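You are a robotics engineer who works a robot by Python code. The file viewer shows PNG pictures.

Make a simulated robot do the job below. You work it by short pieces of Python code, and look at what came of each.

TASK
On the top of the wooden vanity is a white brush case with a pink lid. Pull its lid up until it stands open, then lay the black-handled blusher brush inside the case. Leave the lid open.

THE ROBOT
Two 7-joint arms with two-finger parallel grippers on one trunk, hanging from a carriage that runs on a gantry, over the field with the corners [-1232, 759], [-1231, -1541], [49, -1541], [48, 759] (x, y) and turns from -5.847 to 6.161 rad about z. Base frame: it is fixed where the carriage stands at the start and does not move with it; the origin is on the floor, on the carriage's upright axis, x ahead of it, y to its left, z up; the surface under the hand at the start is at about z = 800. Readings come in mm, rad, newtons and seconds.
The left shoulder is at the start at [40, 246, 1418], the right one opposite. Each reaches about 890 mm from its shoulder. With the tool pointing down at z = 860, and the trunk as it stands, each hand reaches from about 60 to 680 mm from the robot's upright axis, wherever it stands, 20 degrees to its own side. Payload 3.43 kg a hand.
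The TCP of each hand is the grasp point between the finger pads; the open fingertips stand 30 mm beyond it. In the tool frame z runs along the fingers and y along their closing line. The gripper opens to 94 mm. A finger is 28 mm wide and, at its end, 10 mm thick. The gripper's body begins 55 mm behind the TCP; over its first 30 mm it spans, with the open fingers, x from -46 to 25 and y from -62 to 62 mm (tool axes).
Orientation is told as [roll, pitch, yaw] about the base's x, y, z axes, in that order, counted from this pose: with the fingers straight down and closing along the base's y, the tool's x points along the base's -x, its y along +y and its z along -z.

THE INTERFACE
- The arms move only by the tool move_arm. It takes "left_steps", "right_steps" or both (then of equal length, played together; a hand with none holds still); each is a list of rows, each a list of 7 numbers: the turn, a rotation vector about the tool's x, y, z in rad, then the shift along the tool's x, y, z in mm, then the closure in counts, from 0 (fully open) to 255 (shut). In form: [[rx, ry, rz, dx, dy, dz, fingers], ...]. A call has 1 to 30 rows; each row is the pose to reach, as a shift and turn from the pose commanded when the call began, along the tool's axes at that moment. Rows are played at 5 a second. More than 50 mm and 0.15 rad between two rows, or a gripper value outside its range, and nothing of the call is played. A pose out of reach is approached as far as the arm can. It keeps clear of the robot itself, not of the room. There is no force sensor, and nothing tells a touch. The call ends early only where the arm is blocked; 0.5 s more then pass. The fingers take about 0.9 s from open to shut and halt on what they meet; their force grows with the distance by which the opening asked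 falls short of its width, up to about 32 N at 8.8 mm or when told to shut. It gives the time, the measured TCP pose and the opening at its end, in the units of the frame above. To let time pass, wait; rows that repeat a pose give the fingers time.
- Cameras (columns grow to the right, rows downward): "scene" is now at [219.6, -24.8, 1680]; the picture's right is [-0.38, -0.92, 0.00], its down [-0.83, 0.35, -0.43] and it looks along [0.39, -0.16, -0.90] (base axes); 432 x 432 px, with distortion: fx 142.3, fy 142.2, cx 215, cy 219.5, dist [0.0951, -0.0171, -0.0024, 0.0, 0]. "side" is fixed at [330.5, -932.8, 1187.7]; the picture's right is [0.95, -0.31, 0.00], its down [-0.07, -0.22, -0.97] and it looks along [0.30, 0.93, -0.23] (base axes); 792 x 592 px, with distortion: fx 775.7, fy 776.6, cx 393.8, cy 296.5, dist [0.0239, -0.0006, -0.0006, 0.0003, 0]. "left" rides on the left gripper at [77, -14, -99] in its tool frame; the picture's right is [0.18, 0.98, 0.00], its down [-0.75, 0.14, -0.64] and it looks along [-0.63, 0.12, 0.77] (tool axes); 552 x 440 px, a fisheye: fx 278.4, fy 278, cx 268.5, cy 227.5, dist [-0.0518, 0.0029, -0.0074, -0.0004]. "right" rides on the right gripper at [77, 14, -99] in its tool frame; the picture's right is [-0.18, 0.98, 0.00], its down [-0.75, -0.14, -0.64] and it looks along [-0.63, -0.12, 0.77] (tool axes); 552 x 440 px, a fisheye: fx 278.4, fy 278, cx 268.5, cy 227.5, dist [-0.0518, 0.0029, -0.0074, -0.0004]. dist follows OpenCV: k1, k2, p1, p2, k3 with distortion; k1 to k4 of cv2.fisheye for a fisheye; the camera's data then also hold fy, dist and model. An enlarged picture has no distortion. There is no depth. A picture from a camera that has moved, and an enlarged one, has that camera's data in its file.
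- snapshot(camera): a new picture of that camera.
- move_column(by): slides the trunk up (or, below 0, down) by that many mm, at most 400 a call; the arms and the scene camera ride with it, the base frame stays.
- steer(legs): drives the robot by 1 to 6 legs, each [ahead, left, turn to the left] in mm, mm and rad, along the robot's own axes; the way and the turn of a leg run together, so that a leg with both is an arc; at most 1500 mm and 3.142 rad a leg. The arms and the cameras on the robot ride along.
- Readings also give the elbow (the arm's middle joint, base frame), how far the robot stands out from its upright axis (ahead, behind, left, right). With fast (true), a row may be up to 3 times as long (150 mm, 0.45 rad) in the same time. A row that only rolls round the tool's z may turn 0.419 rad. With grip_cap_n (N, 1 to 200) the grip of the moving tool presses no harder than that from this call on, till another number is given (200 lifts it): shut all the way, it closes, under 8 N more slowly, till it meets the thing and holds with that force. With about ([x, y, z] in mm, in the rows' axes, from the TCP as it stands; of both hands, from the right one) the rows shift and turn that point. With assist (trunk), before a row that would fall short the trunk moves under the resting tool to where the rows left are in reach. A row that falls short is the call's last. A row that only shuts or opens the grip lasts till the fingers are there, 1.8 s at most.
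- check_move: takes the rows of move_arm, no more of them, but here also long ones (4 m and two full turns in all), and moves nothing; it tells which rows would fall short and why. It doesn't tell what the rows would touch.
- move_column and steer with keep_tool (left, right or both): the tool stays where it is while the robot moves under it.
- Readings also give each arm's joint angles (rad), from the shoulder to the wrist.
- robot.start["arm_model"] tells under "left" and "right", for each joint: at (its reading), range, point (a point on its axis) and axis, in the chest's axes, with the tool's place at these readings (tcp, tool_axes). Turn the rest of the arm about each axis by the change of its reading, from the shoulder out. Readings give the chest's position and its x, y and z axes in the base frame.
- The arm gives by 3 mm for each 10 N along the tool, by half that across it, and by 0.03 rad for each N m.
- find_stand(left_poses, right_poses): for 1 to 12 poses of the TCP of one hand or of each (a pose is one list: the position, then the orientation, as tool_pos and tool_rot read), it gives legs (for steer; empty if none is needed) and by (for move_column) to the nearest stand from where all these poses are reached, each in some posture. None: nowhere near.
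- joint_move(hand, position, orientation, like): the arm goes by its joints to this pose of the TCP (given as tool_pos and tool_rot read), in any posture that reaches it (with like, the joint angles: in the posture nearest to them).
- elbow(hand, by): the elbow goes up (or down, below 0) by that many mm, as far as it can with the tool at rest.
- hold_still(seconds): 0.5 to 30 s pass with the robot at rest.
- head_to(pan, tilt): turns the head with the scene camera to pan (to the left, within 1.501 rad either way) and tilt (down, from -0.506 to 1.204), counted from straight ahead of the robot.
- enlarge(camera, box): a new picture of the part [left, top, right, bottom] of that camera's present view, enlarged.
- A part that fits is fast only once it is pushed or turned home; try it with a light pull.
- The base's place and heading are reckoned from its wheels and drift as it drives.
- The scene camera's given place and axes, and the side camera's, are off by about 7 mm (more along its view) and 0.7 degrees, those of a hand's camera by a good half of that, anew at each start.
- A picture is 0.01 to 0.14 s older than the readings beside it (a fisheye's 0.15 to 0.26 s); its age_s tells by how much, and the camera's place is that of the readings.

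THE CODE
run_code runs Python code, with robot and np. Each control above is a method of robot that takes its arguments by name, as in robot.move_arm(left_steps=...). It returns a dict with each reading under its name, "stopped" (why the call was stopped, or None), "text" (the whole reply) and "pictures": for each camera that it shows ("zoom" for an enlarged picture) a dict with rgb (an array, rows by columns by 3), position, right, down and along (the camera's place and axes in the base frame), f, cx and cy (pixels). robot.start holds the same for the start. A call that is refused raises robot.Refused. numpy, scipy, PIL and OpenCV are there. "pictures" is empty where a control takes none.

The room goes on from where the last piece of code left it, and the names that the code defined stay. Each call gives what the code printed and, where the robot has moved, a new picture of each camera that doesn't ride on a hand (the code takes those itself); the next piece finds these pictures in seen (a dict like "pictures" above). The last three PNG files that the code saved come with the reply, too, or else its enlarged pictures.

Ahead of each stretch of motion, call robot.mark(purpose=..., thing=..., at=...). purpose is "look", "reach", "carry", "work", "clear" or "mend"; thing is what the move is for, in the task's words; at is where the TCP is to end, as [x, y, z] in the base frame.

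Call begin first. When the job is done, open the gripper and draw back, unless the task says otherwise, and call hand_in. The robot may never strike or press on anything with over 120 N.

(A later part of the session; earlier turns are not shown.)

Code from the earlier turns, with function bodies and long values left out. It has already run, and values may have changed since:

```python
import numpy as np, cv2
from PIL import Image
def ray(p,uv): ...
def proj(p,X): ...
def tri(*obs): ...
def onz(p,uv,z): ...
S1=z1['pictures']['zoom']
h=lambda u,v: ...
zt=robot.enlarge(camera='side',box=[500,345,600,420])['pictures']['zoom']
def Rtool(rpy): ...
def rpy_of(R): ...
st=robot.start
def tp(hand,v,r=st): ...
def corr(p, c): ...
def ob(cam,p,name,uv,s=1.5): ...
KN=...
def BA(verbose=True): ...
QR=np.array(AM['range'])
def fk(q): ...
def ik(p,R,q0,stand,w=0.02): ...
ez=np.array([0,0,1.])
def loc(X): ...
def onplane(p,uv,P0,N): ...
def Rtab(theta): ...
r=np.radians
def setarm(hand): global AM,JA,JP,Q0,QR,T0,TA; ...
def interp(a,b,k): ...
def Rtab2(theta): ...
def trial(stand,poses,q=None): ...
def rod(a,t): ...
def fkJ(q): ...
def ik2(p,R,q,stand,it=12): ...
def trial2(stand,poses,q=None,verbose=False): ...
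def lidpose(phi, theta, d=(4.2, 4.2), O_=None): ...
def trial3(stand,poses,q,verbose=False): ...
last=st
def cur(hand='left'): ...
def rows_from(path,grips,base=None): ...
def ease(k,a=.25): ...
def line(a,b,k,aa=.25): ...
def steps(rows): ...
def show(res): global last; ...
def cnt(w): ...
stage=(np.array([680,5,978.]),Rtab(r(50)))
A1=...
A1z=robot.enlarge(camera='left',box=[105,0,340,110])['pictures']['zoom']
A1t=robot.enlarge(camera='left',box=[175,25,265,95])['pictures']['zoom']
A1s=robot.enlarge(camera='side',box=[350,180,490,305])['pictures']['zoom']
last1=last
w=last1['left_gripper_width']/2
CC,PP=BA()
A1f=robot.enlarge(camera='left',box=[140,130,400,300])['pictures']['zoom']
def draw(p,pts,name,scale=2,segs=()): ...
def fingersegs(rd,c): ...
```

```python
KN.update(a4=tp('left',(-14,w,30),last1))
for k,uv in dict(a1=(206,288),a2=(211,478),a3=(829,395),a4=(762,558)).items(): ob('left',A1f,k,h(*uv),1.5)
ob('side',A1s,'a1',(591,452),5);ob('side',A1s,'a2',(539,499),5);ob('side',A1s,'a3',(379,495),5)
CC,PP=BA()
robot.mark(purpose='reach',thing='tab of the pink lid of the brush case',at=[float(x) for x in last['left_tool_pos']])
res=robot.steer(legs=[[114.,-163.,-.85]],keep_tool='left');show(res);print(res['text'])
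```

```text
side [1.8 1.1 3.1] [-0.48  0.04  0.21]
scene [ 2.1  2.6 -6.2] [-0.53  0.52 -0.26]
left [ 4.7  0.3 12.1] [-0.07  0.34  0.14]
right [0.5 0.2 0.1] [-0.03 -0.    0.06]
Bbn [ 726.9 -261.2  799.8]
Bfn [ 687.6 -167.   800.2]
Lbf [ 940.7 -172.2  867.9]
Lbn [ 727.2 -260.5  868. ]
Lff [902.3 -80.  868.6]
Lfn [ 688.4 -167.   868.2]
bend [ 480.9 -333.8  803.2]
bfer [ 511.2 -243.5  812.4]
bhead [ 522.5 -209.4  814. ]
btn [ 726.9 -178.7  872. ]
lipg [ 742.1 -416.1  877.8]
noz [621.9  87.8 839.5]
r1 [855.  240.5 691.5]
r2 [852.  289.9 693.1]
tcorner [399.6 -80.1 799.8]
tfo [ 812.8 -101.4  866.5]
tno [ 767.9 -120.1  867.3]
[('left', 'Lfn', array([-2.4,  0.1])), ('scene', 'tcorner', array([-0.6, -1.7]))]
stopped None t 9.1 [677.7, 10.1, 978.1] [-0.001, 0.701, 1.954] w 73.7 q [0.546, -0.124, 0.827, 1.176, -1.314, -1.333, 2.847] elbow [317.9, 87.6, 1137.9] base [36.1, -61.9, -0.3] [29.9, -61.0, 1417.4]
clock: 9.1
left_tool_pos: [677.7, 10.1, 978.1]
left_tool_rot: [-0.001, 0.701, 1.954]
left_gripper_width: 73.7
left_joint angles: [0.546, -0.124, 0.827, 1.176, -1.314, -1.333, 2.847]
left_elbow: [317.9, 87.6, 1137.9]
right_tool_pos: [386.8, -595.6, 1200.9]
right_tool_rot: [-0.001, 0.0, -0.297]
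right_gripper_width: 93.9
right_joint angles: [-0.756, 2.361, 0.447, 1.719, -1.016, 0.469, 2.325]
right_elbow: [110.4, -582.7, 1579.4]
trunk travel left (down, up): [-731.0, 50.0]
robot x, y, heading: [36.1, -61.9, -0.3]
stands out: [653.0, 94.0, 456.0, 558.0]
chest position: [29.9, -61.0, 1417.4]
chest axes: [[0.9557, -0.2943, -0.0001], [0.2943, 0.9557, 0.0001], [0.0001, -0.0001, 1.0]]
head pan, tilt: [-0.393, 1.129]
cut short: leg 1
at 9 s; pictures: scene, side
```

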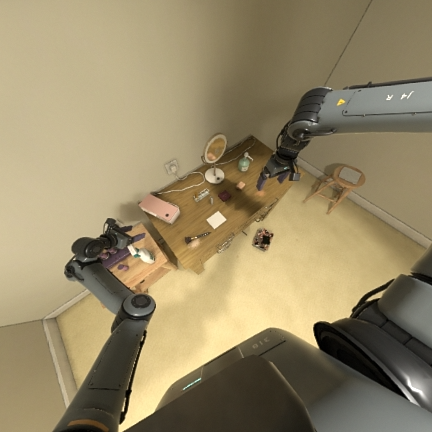

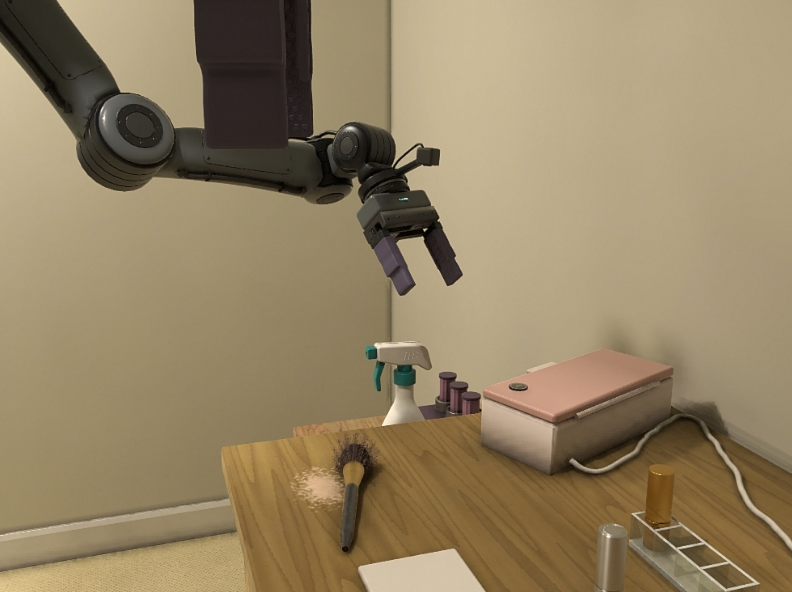

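```python
def stand_now(rd=None):
    rd=rd or last;c=rd['chest position'];ax=np.array(rd['chest axes']);return (c[0],c[1],np.arctan2(ax[0][1],ax[0][0]),c[2])
def selfmotion(P,q,stand,sgn,k=12,dq_=.15):
    x,y,hd,z=stand;Rb=rod(ez,hd);pl=Rb.T@(P[0]-[x,y,z]);Rl=Rb.T@P[1];q=np.array(q,float);prev=None;out=[]
    for i in range(k):
        for _ in range(8):
            a,b,pts,J=fkJ(q);E=Rl@b.T;e=np.r_[(pl-a)/300,.5*np.array([E[2,1]-E[1,2],E[0,2]-E[2,0],E[1,0]-E[0,1]])];q=q+np.linalg.pinv(J)@e
        ok=(q>QR[:,0]).all() and (q<QR[:,1]).all()
        out.append((q.copy(),ok,(Rb@pts[3]+[x,y,z])))
        nv=np.linalg.svd(J)[2][-1]
        nv=nv*(np.sign(nv[2])*sgn if prev is None else np.sign(nv@prev));prev=nv;q=q+dq_*nv
    return out
print(stand_now())
for sg in(1,-1):
    for q_,ok,el in selfmotion(cur(),last['left_joint angles'],stand_now(),sg,10,.3): print(sg,q_.round(2),ok,el.round())
u=((PP['Lff']-PP['Lfn'])+(PP['Lbf']-PP['Lbn']))/2;u[2]=0;u/=np.linalg.norm(u);n=np.cross(ez,u);O=(PP['Lff']+PP['Lfn'])/2;cyaw=np.arctan2(u[1],u[0]);print(O,np.degrees(cyaw))
for th in (50,60,70):
  g=lidpose(0,r(th));print('theta',th)
  q,e,pts=ik2(*g,np.array([0.63,0.15,1.65,1.11,-0.13,-1.46,1.36]),(38,-190,-.85,1419),30)
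  for q_,ok,el in selfmotion(g,q,(38,-190,-.85,1419),-1,9,.4): print('  ',q_.round(2),ok,el.round())
```

```text
(29.9, -61.0, np.float64(-0.298726850972291), 1417.4)
1 [ 0.55 -0.12  0.83  1.18 -1.32 -1.34  2.85] True [ 321.   87. 1139.]
1 [ 0.57 -0.21  0.94  1.22 -1.2  -1.44  2.66] True [ 317.   61. 1145.]
1 [ 0.59 -0.27  0.99  1.27 -1.03 -1.49  2.45] True [ 312.   41. 1150.]
1 [ 0.59 -0.32  1.01  1.32 -0.83 -1.53  2.25] True [ 305.   26. 1153.]
1 [ 0.59 -0.36  1.    1.36 -0.62 -1.54  2.05] True [ 300.   14. 1156.]
1 [ 0.59 -0.39  0.97  1.39 -0.4  -1.55  1.85] True [ 296.    6. 1158.]
1 [ 0.59 -0.4   0.94  1.41 -0.17 -1.56  1.66] False [ 294.    0. 1160.]
1 [ 0.6  -0.41  0.9   1.41  0.06 -1.56  1.47] False [ 294.   -3. 1163.]
1 [ 0.61 -0.41  0.87  1.4   0.29 -1.55  1.28] False [ 298.   -4. 1166.]
1 [ 0.63 -0.4   0.85  1.38  0.51 -1.55  1.09] False [ 304.   -5. 1171.]
-1 [ 0.55 -0.12  0.83  1.18 -1.32 -1.34  2.85] True [ 321.   87. 1139.]
-1 [ 0.51 -0.03  0.67  1.15 -1.37 -1.2   3.01] False [ 322.  116. 1133.]
-1 [ 0.48  0.07  0.5   1.15 -1.37 -1.04  3.15] False [ 323.  148. 1131.]
-1 [ 0.45  0.18  0.31  1.16 -1.35 -0.87  3.27] False [ 325.  180. 1132.]
-1 [ 0.44  0.3   0.13  1.18 -1.3  -0.71  3.38] False [ 330.  212. 1139.]
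-1 [ 0.45  0.41 -0.06  1.21 -1.23 -0.55  3.49] False [ 336.  243. 1151.]
-1 [ 0.48  0.52 -0.25  1.24 -1.15 -0.41  3.59] False [ 345.  270. 1168.]
-1 [ 0.53  0.63 -0.45  1.26 -1.06 -0.28  3.7 ] False [ 356.  292. 1188.]
-1 [ 0.6   0.72 -0.66  1.29 -0.96 -0.17  3.81] False [ 367.  310. 1211.]
-1 [ 0.7   0.79 -0.87  1.32 -0.86 -0.08  3.91] False [ 378.  323. 1234.]
[ 795.3789474  -123.47669584  868.36876368] 22.30754271519902
theta 50
   [ 0.62  0.16  1.65  1.08 -0.13 -1.46  1.36] True [ 440. -144. 1151.]
   [ 0.66  0.17  1.64  1.08  0.16 -1.45  1.09] True [ 447. -151. 1159.]
   [ 0.7   0.19  1.64  1.04  0.44 -1.43  0.82] True [ 460. -152. 1169.]
   [ 0.75  0.24  1.66  0.98  0.71 -1.38  0.55] True [ 477. -148. 1183.]
   [ 0.82  0.31  1.74  0.9   0.93 -1.28  0.28] True [ 498. -139. 1201.]
   [ 0.89  0.39  1.89  0.82  1.08 -1.12  0.04] True [ 519. -125. 1223.]
   [ 0.97  0.49  2.09  0.78  1.16 -0.91 -0.17] True [ 537. -109. 1244.]
   [ 1.04  0.58  2.33  0.76  1.18 -0.68 -0.35] True [ 550.  -90. 1263.]
   [ 1.1   0.68  2.57  0.78  1.15 -0.44 -0.52] False [ 560.  -69. 1281.]
theta 60
   [ 0.54  0.13  1.41  1.13 -0.03 -1.43  1.47] True [ 423. -139. 1138.]
   [ 0.59  0.14  1.4   1.12  0.26 -1.43  1.2 ] True [ 431. -148. 1146.]
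   [ 0.64  0.16  1.41  1.08  0.54 -1.4   0.93] True [ 445. -154. 1158.]
   [ 0.71  0.2   1.46  1.02  0.79 -1.33  0.65] True [ 464. -156. 1174.]
   [ 0.8   0.25  1.56  0.94  0.98 -1.22  0.38] True [ 487. -155. 1196.]
   [ 0.9   0.32  1.73  0.89  1.1  -1.04  0.15] True [ 510. -150. 1221.]
   [ 1.    0.39  1.94  0.86  1.15 -0.83 -0.06] True [ 531. -141. 1247.]
   [ 1.1   0.48  2.17  0.86  1.15 -0.6  -0.24] True [ 548. -128. 1273.]
   [ 1.2   0.57  2.41  0.89  1.1  -0.37 -0.42] True [ 563. -110. 1297.]
theta 70
   [ 0.46  0.16  1.16  1.14  0.09 -1.44  1.58] True [ 414. -123. 1129.]
   [ 0.51  0.15  1.15  1.12  0.37 -1.42  1.31] True [ 423. -134. 1136.]
   [ 0.57  0.17  1.17  1.07  0.64 -1.38  1.04] True [ 437. -143. 1149.]
   [ 0.66  0.19  1.24  1.    0.88 -1.3   0.76] True [ 457. -152. 1166.]
   [ 0.76  0.23  1.37  0.93  1.04 -1.16  0.51] True [ 479. -159. 1190.]
   [ 0.88  0.27  1.56  0.88  1.14 -0.97  0.28] True [ 501. -163. 1217.]
   [ 1.    0.32  1.78  0.87  1.16 -0.75  0.09] True [ 522. -163. 1244.]
   [ 1.11  0.38  2.02  0.88  1.14 -0.52 -0.09] True [ 540. -157. 1272.]
   [ 1.22  0.46  2.25  0.92  1.07 -0.3  -0.27] True [ 556. -145. 1299.]
at 9 s; pictures: none, as the robot has not moved
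```

```python
def follow(P,q,s0,leg,k=20,W=np.ones(7)):
    q=np.array(q,float);out=[]
    for t in np.linspace(0,1,k+1)[1:]:
        al=leg[2]*t;b=rod(ez,s0[2]+al/2)@np.array([leg[0],leg[1],0])*t*np.sinc(al/2/np.pi)
        x,y,hd,z=s0[0]+b[0],s0[1]+b[1],s0[2]+al,s0[3];Rb=rod(ez,hd);pl=Rb.T@(P[0]-[x,y,z]);Rl=Rb.T@P[1]
        for _ in range(4):
            a,bb,pts,J=fkJ(q);E=Rl@bb.T;e=np.r_[(pl-a)/300,.5*np.array([E[2,1]-E[1,2],E[0,2]-E[2,0],E[1,0]-E[0,1]])];q=q+W*(np.linalg.pinv(J*W)@e)
        out.append((q.copy(),(x,y,hd),Rb@pts[3]+[x,y,z]))
    return out
o=follow(cur(),last1['left_joint angles'],(0,0,0,1418),np.array([114,-163,-.85])*.35);print('model',o[-1][0].round(2),o[-1][2].round(),'real',last['left_joint angles'],last['left_elbow'])
def leg_to(x,y,hd):
    s=stand_now();al=hd-s[2];v=rod(ez,-s[2]-al/2)@np.array([x-s[0],y-s[1],0])/np.sinc(al/2/np.pi);return [float(v[0]),float(v[1]),float(al)]
leg=leg_to(34,-190,-.85);print(leg)
for q_,ok,el in selfmotion(cur(),last['left_joint angles'],stand_now(),1,6,.3):
    o=follow(cur(),q_,stand_now(),leg);Q=np.array([a[0] for a in o])
    print(el.round(),'end',Q[-1].round(2),o[-1][2].round(),'margin',np.minimum(Q-QR[:,0],QR[:,1]-Q).min(0).round(2),'max x',round(max(a[1][0] for a in o)))
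```

```text
model [ 0.55 -0.14  0.85  1.18 -1.31 -1.35  2.82] [ 321.   82. 1140.] real [0.546, -0.124, 0.827, 1.176, -1.314, -1.333, 2.847] [317.9, 87.6, 1137.9]
[74.46724035292148, -107.42807090305831, -0.551273149027709]
[ 321.   87. 1139.] end [ 0.2   0.42  1.6   1.21 -2.16 -1.04  3.4 ] [ 409.    8. 1127.] margin [ 1.35  0.28  0.96  1.16 -0.69  0.58 -0.44] max x 41
[ 317.   61. 1145.] end [ 0.94  0.34  2.3   1.51 -1.29 -2.16  1.86] [ 504. -150. 1216.] margin [ 1.74  0.19  0.26  0.99 -0.1  -0.15  0.32] max x 41
[ 312.   41. 1150.] end [ 0.88  0.26  2.2   1.55 -1.08 -2.08  1.76] [ 486. -161. 1200.] margin [ 1.76  0.12  0.36  0.94  0.24 -0.08  0.56] max x 41
[ 305.   26. 1153.] end [ 0.83  0.2   2.11  1.59 -0.86 -2.03  1.63] [ 467. -168. 1185.] margin [ 1.76  0.08  0.46  0.9   0.51 -0.02  0.77] max x 41
[ 300.   14. 1156.] end [ 0.77  0.15  2.01  1.63 -0.63 -1.99  1.49] [ 450. -173. 1171.] margin [1.75 0.04 0.55 0.86 0.77 0.02 0.97] max x 41
[ 296.    6. 1158.] end [ 0.72  0.11  1.92  1.65 -0.39 -1.97  1.35] [ 434. -173. 1159.] margin [1.75 0.02 0.65 0.84 1.02 0.04 1.17] max x 41
at 9 s; pictures: none, as the robot has not moved
```

```python
TH0=r(55)
g=lidpose(0,TH0);pre=(g[0]-65*g[1][:,2],g[1]);print(g[0].round(1),pre[0].round(1))
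path=line(cur(),pre,6);rows=rows_from(path,cnt(74));print(steps(rows));print(robot.check_move(left_steps=rows)['text'])
q=np.array(last['left_joint angles'])
for p,R in path: q,e,pts=ik2(p,R,q,stand_now())
print(q.round(2),e)
for tgt in [(34,-190,-.85),(34,-210,-.72)]:
  leg=leg_to(*tgt);print(tgt)
  for q_,ok,el in selfmotion(pre,q,stand_now(),-1,4,.3)[::-1]+selfmotion(pre,q,stand_now(),1,4,.3)[1:]:
    o=follow(pre,q_,stand_now(),leg);Q=np.array([a[0] for a in o])
    print(q_.round(2),el.round(),'end',Q[-1].round(2),'margin',np.minimum(Q-QR[:,0],QR[:,1]-Q).min(0).round(2))
```

```text
[783.7 -95.  880.4] [769.5 -60.5 933.6]
(np.float64(24.8), np.float64(0.018))
every row is in reach
[ 0.81  0.02  0.46  0.52 -0.51 -1.01  2.36] 7.4096819724343155e-09
(34, -190, -0.85)
[ 0.98  0.16  0.03  0.17 -0.75 -0.64  2.74] [ 439.  128. 1257.] end [-0.17  0.82  0.51  1.12 -1.15 -0.2   3.48] margin [ 0.98  0.64  2.06  0.26  0.31  1.5  -0.48]
[ 0.9   0.13  0.17  0.32 -0.72 -0.78  2.67] [ 424.  127. 1232.] end [ 0.04  0.6   0.88  1.02 -1.37 -0.62  3.21] margin [ 1.19  0.57  1.69  0.41  0.1   1.19 -0.21]
[ 0.84  0.08  0.33  0.43 -0.63 -0.91  2.53] [ 410.  118. 1214.] end [ 0.21  0.48  1.18  0.98 -1.45 -0.98  3.02] margin [ 1.36  0.5   1.39  0.5   0.02  0.95 -0.01]
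[ 0.81  0.02  0.46  0.52 -0.51 -1.01  2.36] [ 398.  104. 1203.] end [ 0.47  0.33  1.59  1.03 -1.36 -1.46  2.62] margin [1.62 0.43 0.97 0.58 0.1  0.54 0.38]
[ 0.79 -0.05  0.57  0.59 -0.36 -1.09  2.16] [ 390.   87. 1198.] end [ 0.58  0.2   1.67  1.2  -0.88 -1.61  2.08] margin [1.72 0.36 0.89 0.65 0.59 0.4  0.78]
[ 0.8  -0.1   0.66  0.63 -0.18 -1.13  1.95] [ 385.   72. 1199.] end [ 0.59  0.15  1.62  1.28 -0.51 -1.63  1.76] margin [1.75 0.3  0.94 0.69 0.96 0.38 1.04]
[ 0.82 -0.14  0.74  0.64  0.   -1.14  1.74] [ 385.   58. 1205.] end [ 0.6   0.13  1.56  1.31 -0.2  -1.63  1.5 ] margin [1.75 0.25 1.   0.7  1.27 0.38 1.27]
(34, -210, -0.72)
[ 0.98  0.16  0.03  0.17 -0.75 -0.64  2.74] [ 439.  128. 1257.] end [ 0.1   0.8   0.33  0.99 -1.2  -0.27  3.38] margin [ 1.25  0.62  2.23  0.24  0.27  1.47 -0.38]
[ 0.9   0.13  0.17  0.32 -0.72 -0.78  2.67] [ 424.  127. 1232.] end [ 0.22  0.6   0.72  0.92 -1.34 -0.67  3.13] margin [ 1.37  0.57  1.84  0.39  0.13  1.18 -0.13]
[ 0.84  0.08  0.33  0.43 -0.63 -0.91  2.53] [ 410.  118. 1214.] end [ 0.33  0.47  1.03  0.9  -1.37 -1.01  2.93] margin [1.48 0.5  1.54 0.49 0.09 0.95 0.07]
[ 0.81  0.02  0.46  0.52 -0.51 -1.01  2.36] [ 398.  104. 1203.] end [ 0.49  0.31  1.38  0.97 -1.24 -1.4   2.57] margin [1.65 0.43 1.18 0.57 0.22 0.61 0.43]
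[ 0.79 -0.05  0.57  0.59 -0.36 -1.09  2.16] [ 390.   87. 1198.] end [ 0.58  0.18  1.49  1.12 -0.84 -1.55  2.11] margin [1.73 0.36 1.08 0.63 0.62 0.45 0.79]
[ 0.8  -0.1   0.66  0.63 -0.18 -1.13  1.95] [ 385.   72. 1199.] end [ 0.61  0.12  1.47  1.2  -0.5  -1.58  1.79] margin [1.76 0.3  1.1  0.67 0.97 0.42 1.04]
[ 0.82 -0.14  0.74  0.64  0.   -1.14  1.74] [ 385.   58. 1205.] end [ 0.62  0.1   1.42  1.23 -0.19 -1.59  1.53] margin [1.77 0.25 1.14 0.69 1.27 0.41 1.27]
at 9 s; pictures: scene, side
```

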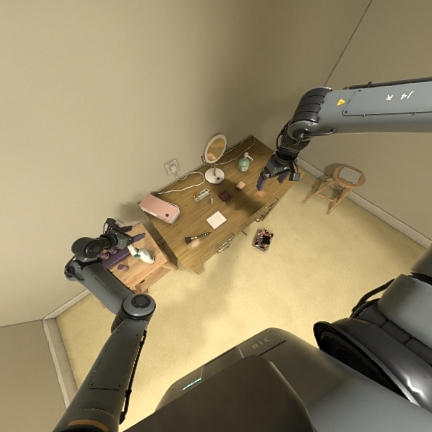

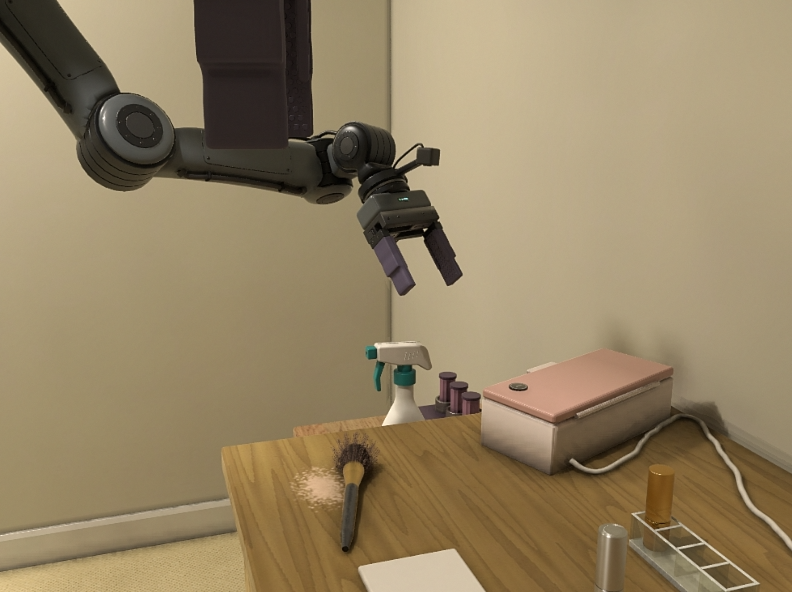

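```python
def minnorm(path,q,stand,sub=3):
    q=np.array(q,float);x,y,hd,z=stand;Rb=rod(ez,hd);out=[]
    for p,R in path:
        pl=Rb.T@(p-[x,y,z]);Rl=Rb.T@R
        for k in range(8):
            a,bb,pts,J=fkJ(q);E=Rl@bb.T;e=np.r_[(pl-a)/300,.5*np.array([E[2,1]-E[1,2],E[0,2]-E[2,0],E[1,0]-E[0,1]])];q=q+np.linalg.pinv(J)@e*(.4 if k<4 else 1)
        out.append(q.copy())
    return np.array(out)
p1=line((np.array(st['left_tool_pos']),Rtool(st['left_tool_rot'])),stage,19)
print('first move, model',minnorm(p1,st['left_joint angles'],(0,0,0,1419))[-1].round(2),'real',last1['left_joint angles'])
def marg(Q): return np.minimum(Q-QR[:,0],QR[:,1]-Q).min(0).round(2)
bd=PP['bhead']-PP['bend'];byaw=np.arctan2(bd[1],bd[0])
e_=lidpose(r(100),r(85))
rest=[g]+[lidpose(r(100)*t,TH0+(r(85)-TH0)*t) for t in (.25,.5,.75,1)]+[(e_[0]+25*ez,e_[1]),(np.array([505,-262,900.]),Rtool([0,0,byaw])),(np.array([505,-262,833.]),Rtool([0,0,byaw])),(O-42*n-15*u+60*ez,Rtool([0,0,cyaw])),(O-42*n-15*u-25*ez,Rtool([0,0,cyaw]))]
for tgt in [(34,-190,-.85),(34,-210,-.75)]:
  leg=leg_to(*tgt);print(tgt)
  for q_,ok,el in selfmotion(cur(),last['left_joint angles'],stand_now(),1,5,.3):
    Q=minnorm(line(cur(),pre,10),q_,stand_now());o=follow(pre,Q[-1],stand_now(),leg);Q2=np.array([a[0] for a in o])
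    pp=[];c=pre
    for P in rest: pp+=interp(c,P,6);c=P
    Q3=minnorm(pp,Q2[-1],tgt+(1418,))
    print(el.round(),'pre',Q[-1].round(2),'end',Q2[-1].round(2),marg(Q2).min(),'work',marg(Q3))
```

```text
first move, model [ 0.89 -0.48  0.77  0.69  0.38 -1.15  1.29] real [0.798, -0.211, 0.267, 0.593, -0.658, -1.026, 2.499]
(34, -190, -0.85)
[ 321.   87. 1139.] pre [ 0.82  0.05  0.39  0.47 -0.58 -0.96  2.46] end [ 0.31  0.42  1.34  0.97 -1.46 -1.17  2.9 ] 0.0 work [ 1.05  0.07  1.25  0.37 -0.3   0.06 -0.26]
[ 317.   61. 1145.] pre [ 0.81  0.03  0.44  0.51 -0.53 -1.    2.38] end [ 0.42  0.36  1.53  1.   -1.42 -1.39  2.72] 0.05 work [ 1.09  0.14  1.08  0.28 -0.07  0.13 -0.05]
[ 312.   41. 1150.] pre [ 0.8  -0.    0.5   0.54 -0.47 -1.04  2.3 ] end [ 0.53  0.28  1.66  1.09 -1.22 -1.55  2.42] 0.25 work [1.06 0.19 0.96 0.35 0.09 0.17 0.17]
[ 305.   26. 1153.] pre [ 0.79 -0.04  0.55  0.58 -0.39 -1.08  2.2 ] end [ 0.57  0.22  1.68  1.18 -0.95 -1.6   2.15] 0.37 work [1.03 0.23 0.92 0.41 0.29 0.2  0.39]
[ 300.   14. 1156.] pre [ 0.79 -0.07  0.61  0.61 -0.28 -1.11  2.07] end [ 0.59  0.18  1.65  1.25 -0.7  -1.62  1.92] 0.33 work [1.   0.27 0.93 0.46 0.5  0.21 0.58]
(34, -210, -0.75)
[ 321.   87. 1139.] pre [ 0.82  0.05  0.39  0.47 -0.58 -0.96  2.46] end [ 0.38  0.42  1.23  0.91 -1.39 -1.18  2.83] 0.08 work [ 1.15  0.12  1.37  0.1  -0.09  0.11 -0.19]
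[ 317.   61. 1145.] pre [ 0.81  0.03  0.44  0.51 -0.53 -1.    2.38] end [ 0.46  0.35  1.39  0.95 -1.32 -1.36  2.66] 0.14 work [1.12 0.17 1.22 0.14 0.02 0.16 0.05]
[ 312.   41. 1150.] pre [ 0.8  -0.    0.5   0.54 -0.47 -1.04  2.3 ] end [ 0.53  0.27  1.5   1.03 -1.16 -1.5   2.42] 0.31 work [1.09 0.22 1.11 0.18 0.17 0.19 0.25]
[ 305.   26. 1153.] pre [ 0.79 -0.04  0.55  0.58 -0.39 -1.08  2.2 ] end [ 0.57  0.21  1.54  1.12 -0.93 -1.56  2.16] 0.37 work [1.06 0.25 1.06 0.23 0.35 0.22 0.45]
[ 300.   14. 1156.] pre [ 0.79 -0.07  0.61  0.61 -0.28 -1.11  2.07] end [ 0.59  0.16  1.53  1.18 -0.69 -1.59  1.94] 0.33 work [1.03 0.29 1.06 0.28 0.54 0.23 0.6 ]
at 9 s; pictures: none, as the robot has not moved
```

```python
robot.mark(purpose='reach',thing='tab of the pink lid of the brush case',at=[float(x) for x in pre[0]])
show(robot.elbow(hand='left',by=16))
if last['left_joint angles'][4]>-1.2:
    path=line(cur(),pre,6);rows=rows_from(path,cnt(74));t=robot.check_move(left_steps=rows)['text'];print(t)
    if 'every row is in reach' in t:
        show(robot.move_arm(left_steps=rows))
        leg=leg_to(34,-200,-.8);o=follow(cur(),last['left_joint angles'],stand_now(),leg);Q2=np.array([a[0] for a in o]);print(leg,Q2[-1].round(2),marg(Q2))
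        last2=last
        A2z=robot.enlarge(camera='left',box=[90,0,440,200])['pictures']['zoom']
        A2t=robot.enlarge(camera='left',box=[200,60,340,180])['pictures']['zoom']
```

```text
stopped None t 10.1 [677.8, 10.2, 978.1] [0.0, 0.701, 1.956] w 73.7 q [0.59, -0.278, 1.002, 1.276, -1.014, -1.501, 2.431] elbow [310.6, 39.6, 1149.3] base [36.1, -62.0, -0.3] [30.0, -61.1, 1416.9]
every row is in reach
stopped None t 11.9 [770.0, -60.4, 932.3] [0.003, 0.614, 1.961] w 73.7 q [0.801, -0.009, 0.517, 0.543, -0.449, -1.044, 2.269] elbow [395.4, 98.0, 1202.3] base [36.0, -62.0, -0.3] [30.0, -61.2, 1416.9]
[76.69074455368556, -117.51034150946391, -0.5011775794494618] [ 0.54  0.26  1.6   1.08 -1.13 -1.54  2.35] [1.69 0.4  0.97 0.6  0.34 0.46 0.6 ]
at 12 s; pictures: scene, side, 034_zoom.png, 035_zoom.png
```

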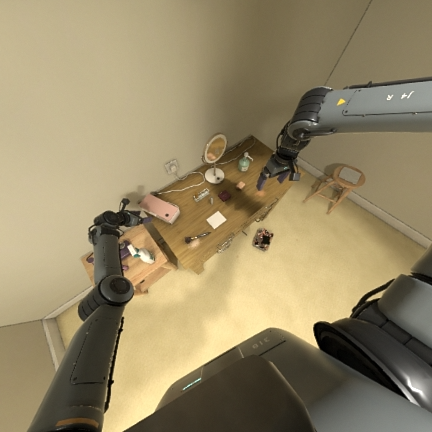

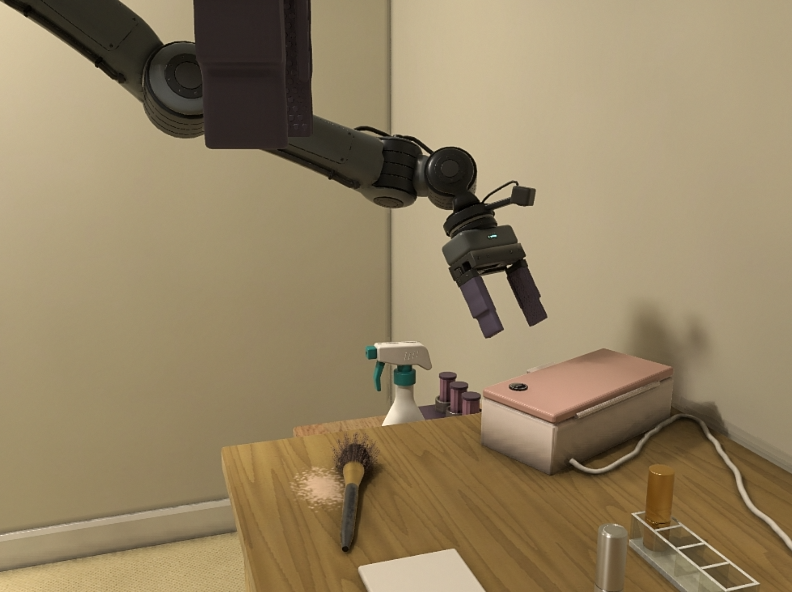

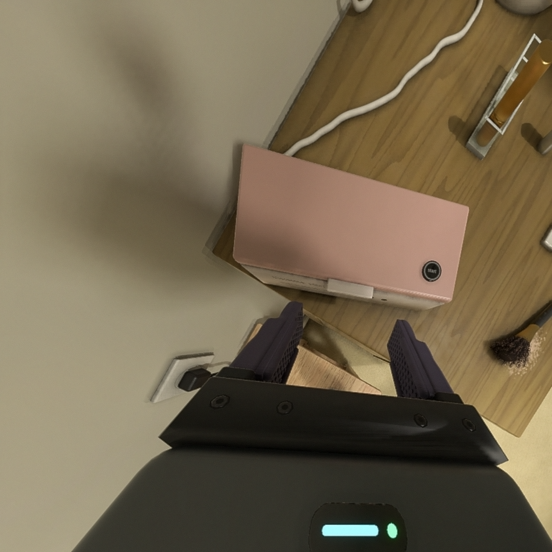

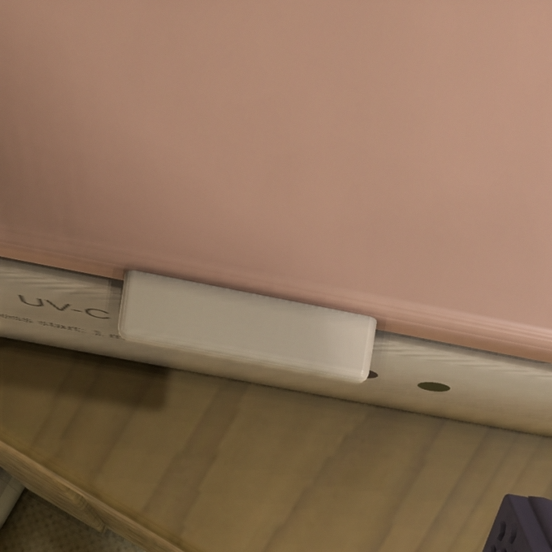

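```python
robot.mark(purpose='reach',thing='tab of the pink lid of the brush case',at=[float(x) for x in last['left_tool_pos']])
res=robot.steer(legs=[leg],keep_tool='left');show(res);print(res['text'][-200:])
last3=last
A3z=robot.enlarge(camera='left',box=[110,20,420,200])['pictures']['zoom']
A3t=robot.enlarge(camera='left',box=[200,60,340,180])['pictures']['zoom']
A3s=robot.enlarge(camera='side',box=[440,240,690,430])['pictures']['zoom']
```

```text
stopped None t 16.6 [770.4, -52.0, 933.0] [-0.003, 0.613, 1.974] w 73.7 q [0.536, 0.258, 1.59, 1.082, -1.129, -1.534, 2.354] elbow [436.6, -90.9, 1143.5] base [39.3, -204.7, -0.791] [34.8, -201.9, 1417.3]
4.7, -0.791]
stands out: [552.0, 94.0, 724.0, 558.0]
chest position: [34.8, -201.9, 1417.3]
chest axes: [[0.7074, -0.7068, 0.0], [0.7068, 0.7074, 0.0], [0.0, 0.0, 1.0]]
head pan, tilt: [-0.393, 1.129]
at 17 s; pictures: scene, side, 038_zoom.png, 039_zoom.png, 040_zoom.png
```

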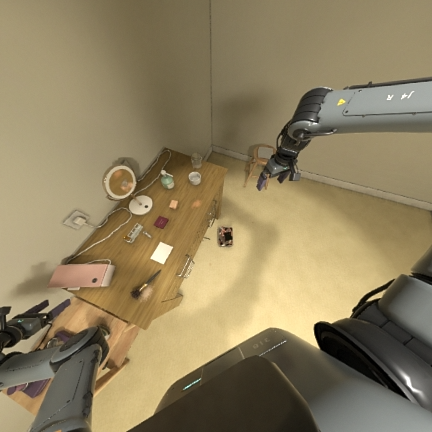

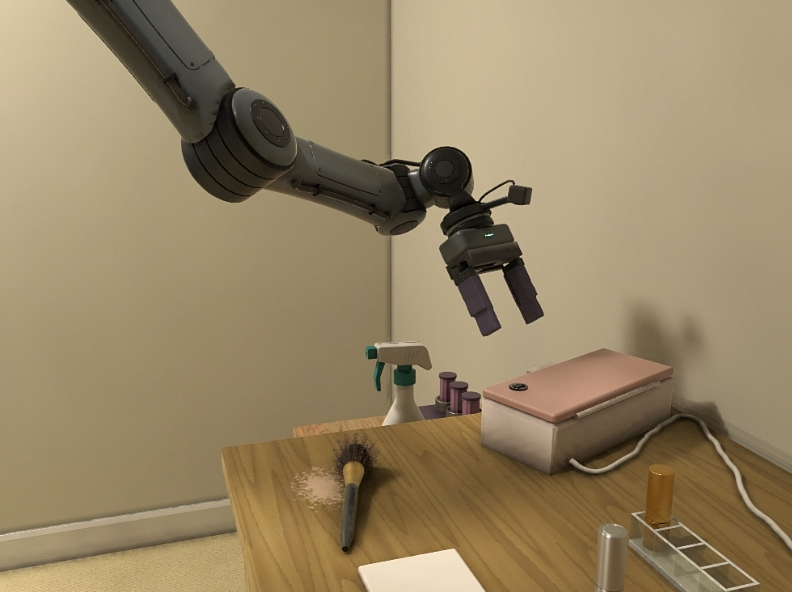

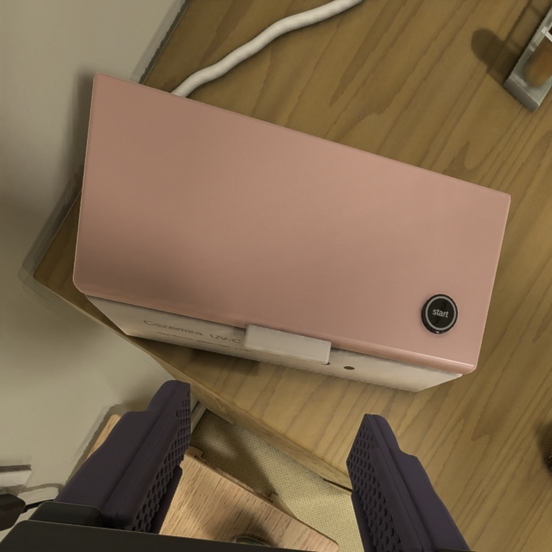

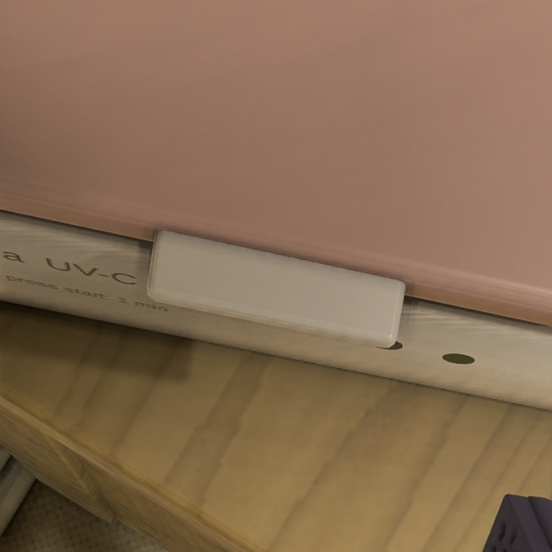

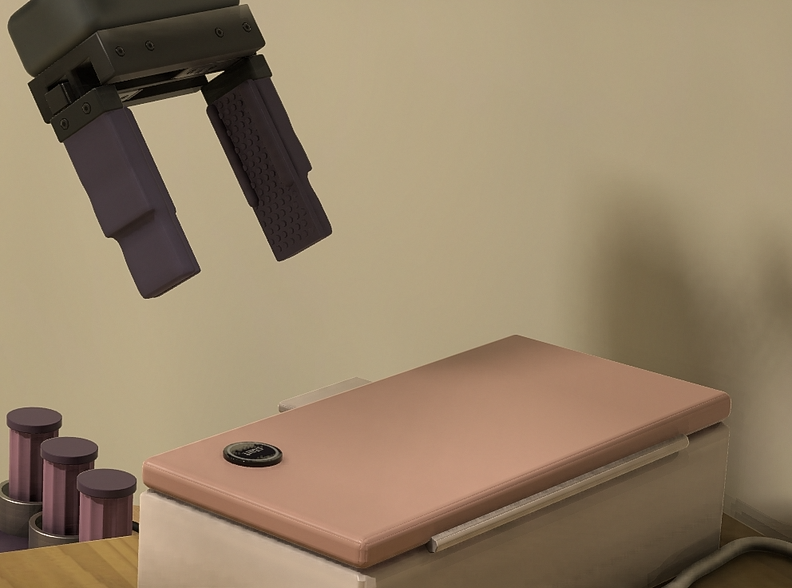

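```python
def boxsegs(O,u,ur,nr,zr,c):
    n=np.cross(ez,u);P=lambda a,b,z:O+a*u+b*n+z*ez;S=[]
    for z in zr:
        for b in nr:S.append((P(ur[0],b,z),P(ur[1],b,z),c))
        for a in ur:S.append((P(a,nr[0],z),P(a,nr[1],z),c))
    for a in ur:
        for b in nr:S.append((P(a,b,zr[0]),P(a,b,zr[-1]),c))
    return S
for k in ('Lfn','Lff','Lbn','Lbf','tno','tfo','btn','Bfn','Bbn'):print(k,loc(PP[k]))
G=(0,255,0);Y=(255,255,0)
S=boxsegs(O,u,(-115.6,115.6),(-101,0),(0,),G)+boxsegs(O,u,(-24.3,24.3),(0,13.5),(-1.5,),Y)
draw(corr(A3z,CC['left']),[(PP['btn'],G)],'o1.png',2,S)
draw(corr(A3t,CC['left']),[],'o2.png',2,S)
draw(corr(A3s,CC['side']),[(PP['btn'],G)],'o3.png',1.5,S+fingersegs(last3,Y))
```

```text
Lfn [-115.5    0.4   -0.2]
Lff [115.5  -0.4   0.2]
Lbn [-115.1 -100.9   -0.4]
Lbf [ 115.9 -100.2   -0.5]
tno [-24.2  13.6  -1.1]
tfo [24.4 13.8 -1.8]
btn [-84.3 -25.1   3.6]
Bfn [-116.2    0.6  -68.2]
Bbn [-115.6 -101.5  -68.6]
at 17 s; pictures: o1.png, o2.png, o3.png
```

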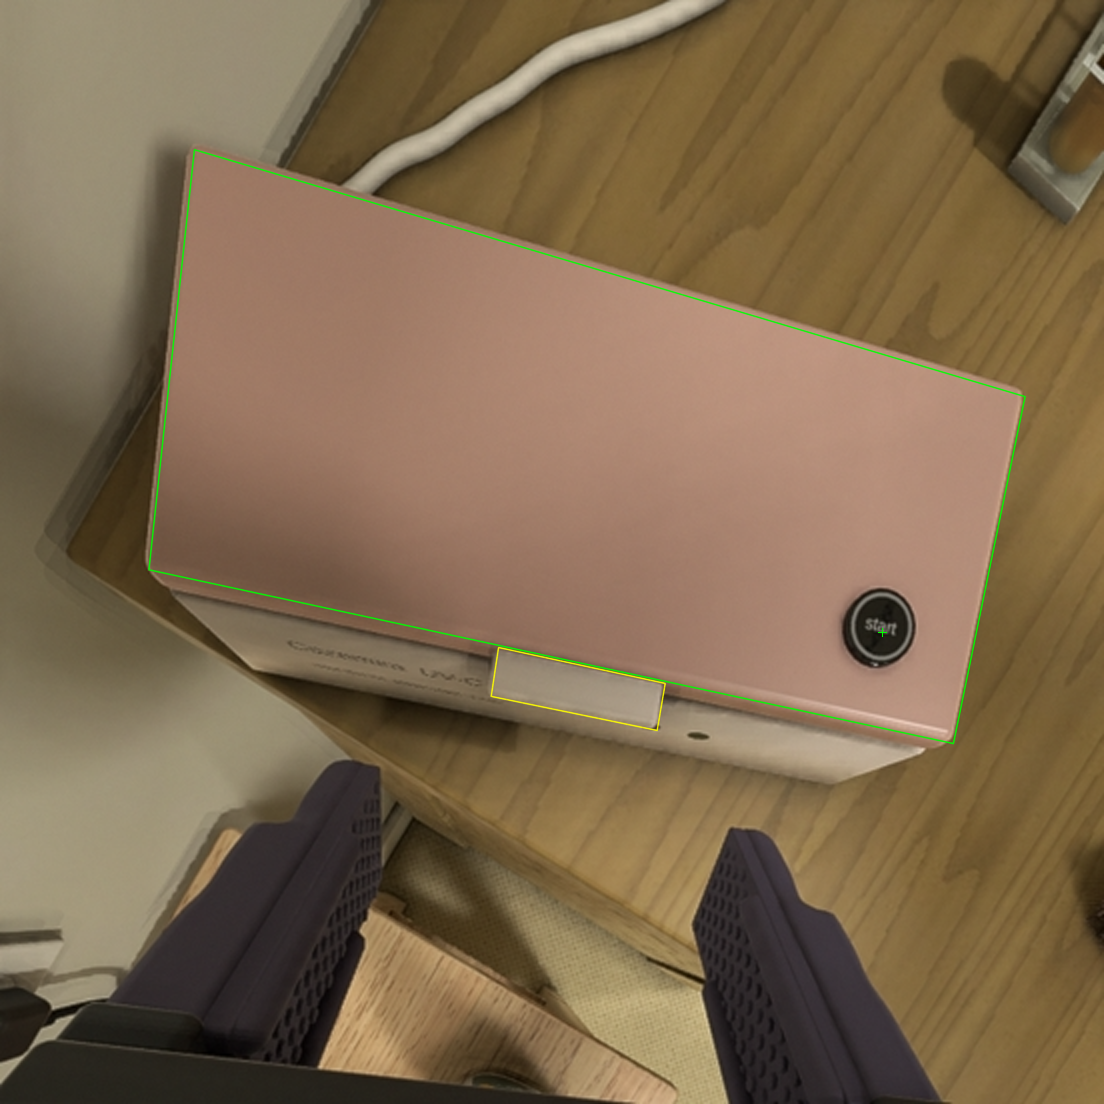

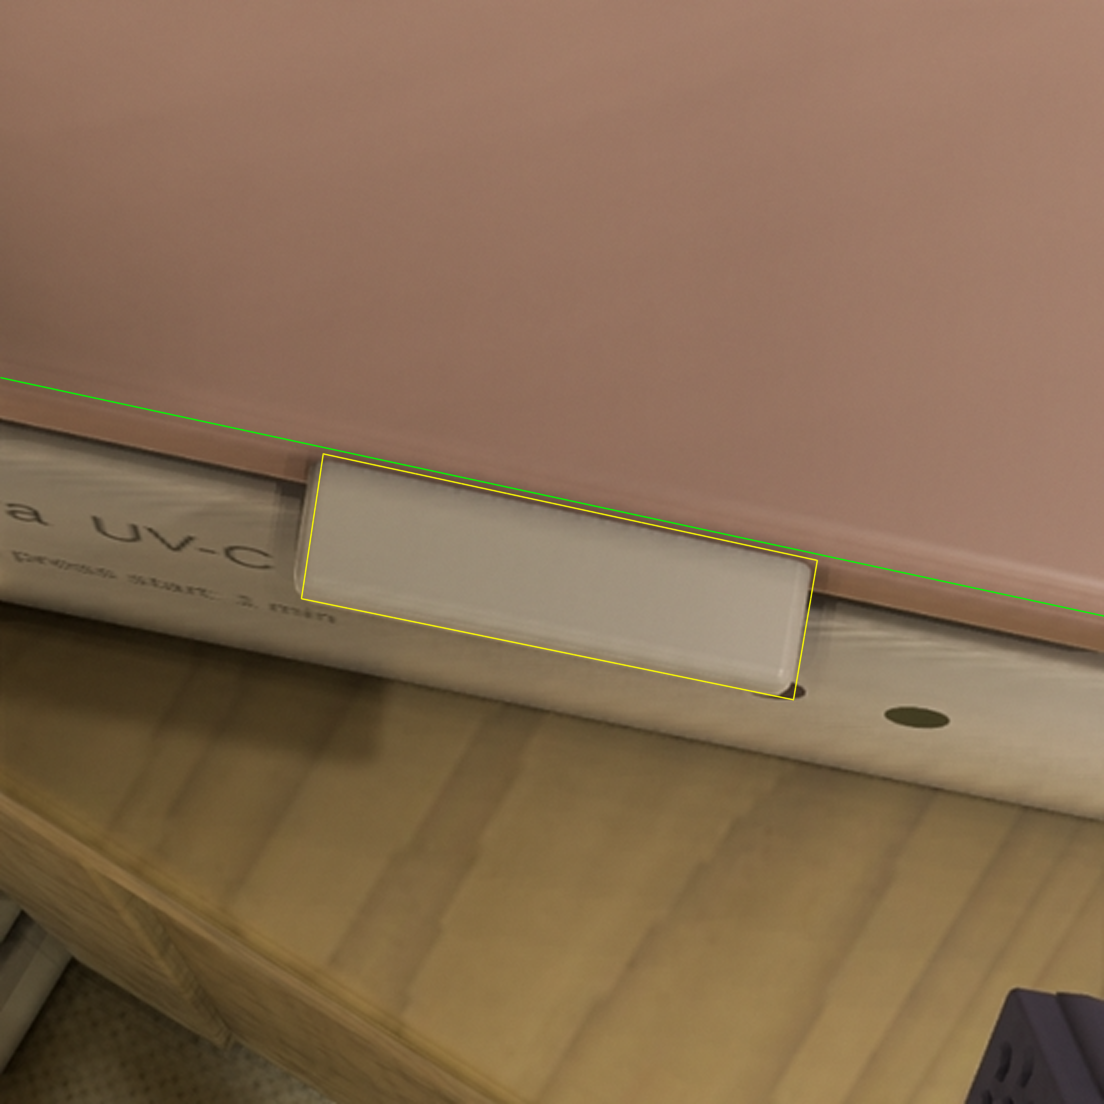

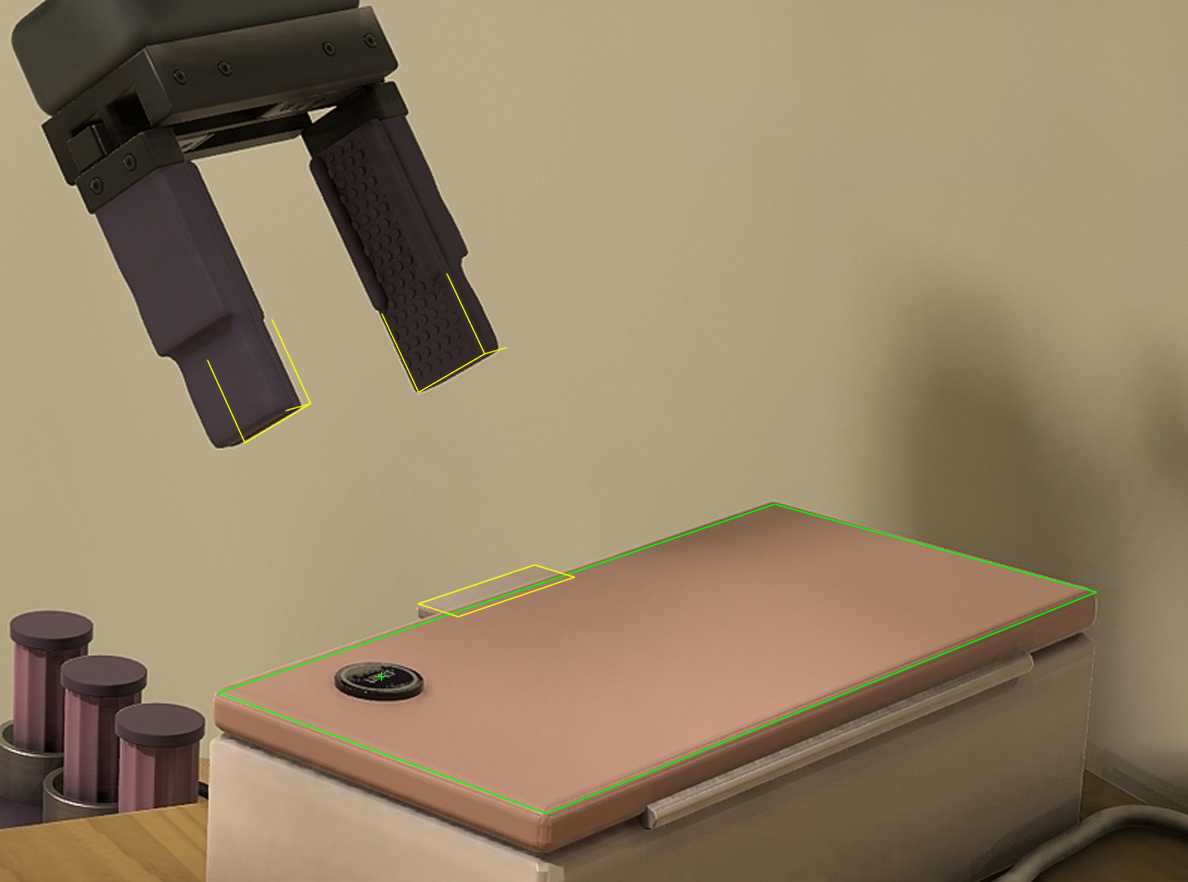

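```python
for nme,uv in dict(Lfn=(950,736),Lff=(147,566),Lbn=(1021,391),Lbf=(191,146),btn=(880,626)).items(): ob('left',A3z,nme,h(*uv),1.)
ob('left',A3t,'tno',h(789,692),3);ob('left',A3t,'tfo',h(298,594),3)
CC,PP=BA(False)
u=((PP['Lff']-PP['Lfn'])+(PP['Lbf']-PP['Lbn']))/2;u[2]=0;u/=np.linalg.norm(u);n=np.cross(ez,u);O=(PP['Lff']+PP['Lfn'])/2;cyaw=np.arctan2(u[1],u[0]);print(O,np.degrees(cyaw))
for k in ('Lfn','Lff','Lbn','Lbf','tno','tfo','btn','Bfn','Bbn'):print(k,loc(PP[k]))
S1c=corr(S1,CC['side']);ztc=corr(zt,CC['side'])
for nn in (-101,-103,-105):
    print(nn,'hinge ends',[loc(onplane(S1c,uv,O+nn*n,n)) for uv in [(386,313),(653,205)]])
print('bar near end',[loc(onplane(ztc,uv,O-80.5*u,u)) for uv in [(596,540),(613,544),(614,577),(598,572)]])
print('lid near edge',[loc(onplane(S1c,uv,O-116*u,u)) for uv in [(82,247),(313,338),(80,258),(315,347)]])
print('tab',[loc(onplane(ztc,uv,O-24*u,u)) for uv in [(213,198),(214,219),(256,210)]])
PIV=np.array([8.,-4.])
g=lidpose(0,TH0);print(g[0],rpy_of(g[1]))
path=line(cur(),g,7,.4);rows=rows_from(path,np.linspace(cnt(74),cnt(60),7));print(steps(rows),robot.check_move(left_steps=rows)['text'])
robot.mark(purpose='reach',thing='tab of the pink lid of the brush case',at=[float(x) for x in g[0]])
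show(robot.move_arm(left_steps=rows));last4=last
A4t=robot.enlarge(camera='left',box=[170,100,370,260])['pictures']['zoom']
A4s=robot.enlarge(camera='side',box=[480,300,620,405])['pictures']['zoom']
```

```text
[ 796.33599048 -124.45584429  867.07036595] 22.309093212773593
Lfn [-1.161e+02  1.000e-01 -2.000e-01]
Lff [ 1.161e+02 -1.000e-01  2.000e-01]
Lbn [-115.9 -101.7   -0.4]
Lbf [ 116.6 -101.5   -0.2]
tno [-24.5  13.9  -1.1]
tfo [24.3 14.  -1.8]
btn [-84.7 -25.5   3.3]
Bfn [-117.1    0.7  -68.5]
Bbn [-116.4 -102.   -68.9]
-101 hinge ends [array([ -76.6, -101. ,  -11.5]), array([  85.7, -101. ,  -12.7])]
-103 hinge ends [array([ -79.4, -103. ,  -10.2]), array([  82.2, -103. ,  -11.3])]
-105 hinge ends [array([ -82.2, -105. ,   -8.8]), array([  78.7, -105. ,   -9.9])]
bar near end [array([ -80.5, -102.3,   -7.9]), array([ -80.5, -105.1,   -7.6]), array([ -80.5, -105.6,  -12.3]), array([ -80.5, -102.9,  -12.5])]
lid near edge [array([-1.16e+02,  1.00e-01, -7.90e+00]), array([-116. , -101.6,   -9.3]), array([-116. ,    1. ,  -12.3]), array([-116. , -102.6,  -12.1])]
tab [array([-24. ,  14.1,  -2. ]), array([-24. ,  13.8,  -5.4]), array([-24. ,   5.4,  -1.7])]
[784.63436305 -95.93722135 878.58343962] [0.         0.61086524 1.96016346]
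(np.float64(14.2), np.float64(0.003)) every row is in reach
stopped None t 19.0 [784.3, -96.0, 876.9] [-0.003, 0.607, 1.96] w 59.7 q [0.436, 0.283, 1.328, 0.887, -0.852, -1.244, 2.251] elbow [426.0, -67.8, 1136.2] base [39.2, -204.7, -0.791] [34.7, -201.8, 1417.2]
at 19 s; pictures: scene, side, 044_zoom.png, 045_zoom.png
```

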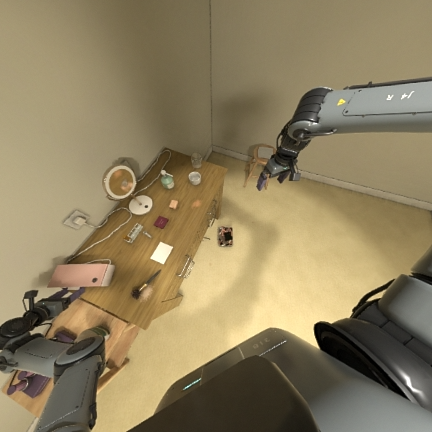

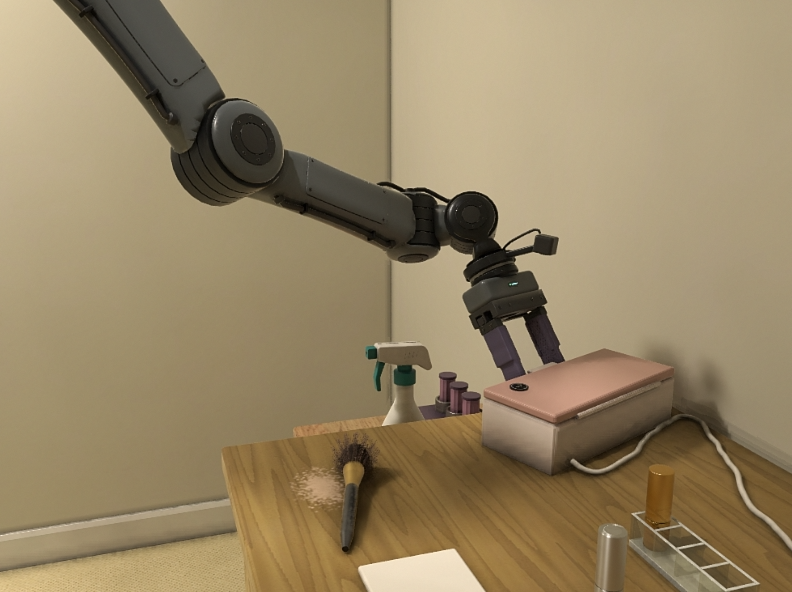

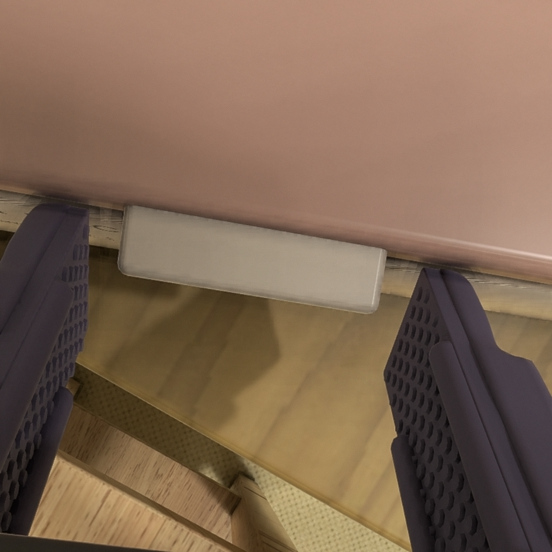

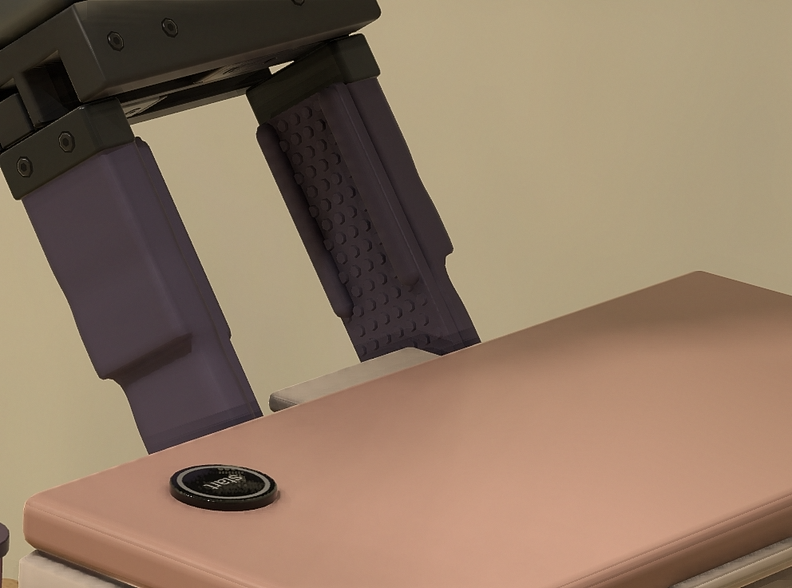

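```python
HINGE=np.array([-103.5,-10.]);PIV=np.array([8.5,-4.])
p0,R0_=cur();piv_t=R0_.T@(O+PIV[0]*n+PIV[1]*ez-p0);print('pivot in tool',piv_t.round(1))
def lid2(phi,theta):
    v=PIV-HINGE;c,s=np.cos(phi),np.sin(phi);w=HINGE+[c*v[0]-s*v[1],s*v[0]+c*v[1]]
    R=Rtab(theta);return O+w[0]*n+w[1]*ez-R@piv_t,R
def th_of(phi): return TH0+(r(90)-TH0)*phi/r(100)
full=[lid2(f,th_of(f)) for f in r(np.linspace(5,105,21))]
print(robot.check_move(left_steps=rows_from(full,255))['text'])
robot.mark(purpose='reach',thing='tab of the pink lid of the brush case',at=[float(x) for x in p0])
show(robot.move_arm(left_steps=[[0,0,0,0,0,0,255]],grip_cap_n=11))
A5t=robot.enlarge(camera='left',box=[170,100,370,260])['pictures']['zoom']
if 44<last['left_gripper_width']<52:
    path=[lid2(f,th_of(f)) for f in r(25)*ease(6,.4)]
    robot.mark(purpose='work',thing='pink lid of the brush case',at=[float(x) for x in path[-1][0]])
    show(robot.move_arm(left_steps=rows_from(path,255)));print(path[-1][0].round(1))
    A6t=robot.enlarge(camera='left',box=[170,100,370,260])['pictures']['zoom']
    A6s=robot.enlarge(camera='side',box=[450,270,720,480])['pictures']['zoom']
```

```text
pivot in tool [10.5 -0.3 24.1]
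every row is in reach
stopped None t 20.4 [784.4, -96.4, 877.1] [-0.003, 0.608, 1.961] w 50.0 q [0.438, 0.283, 1.33, 0.888, -0.852, -1.244, 2.253] elbow [426.6, -68.5, 1134.3] base [39.3, -204.8, -0.791] [34.9, -201.9, 1417.2]
stopped None t 22.1 [789.4, -108.4, 929.7] [0.001, 0.461, 1.96] w 50.0 q [0.48, 0.223, 1.223, 1.101, -0.836, -1.457, 2.374] elbow [425.1, -95.1, 1135.7] base [39.2, -204.7, -0.791] [34.7, -202.0, 1417.3]
[ 790.2 -110.2  926.8]
at 22 s; pictures: scene, side, 049_zoom.png, 051_zoom.png, 052_zoom.png
```

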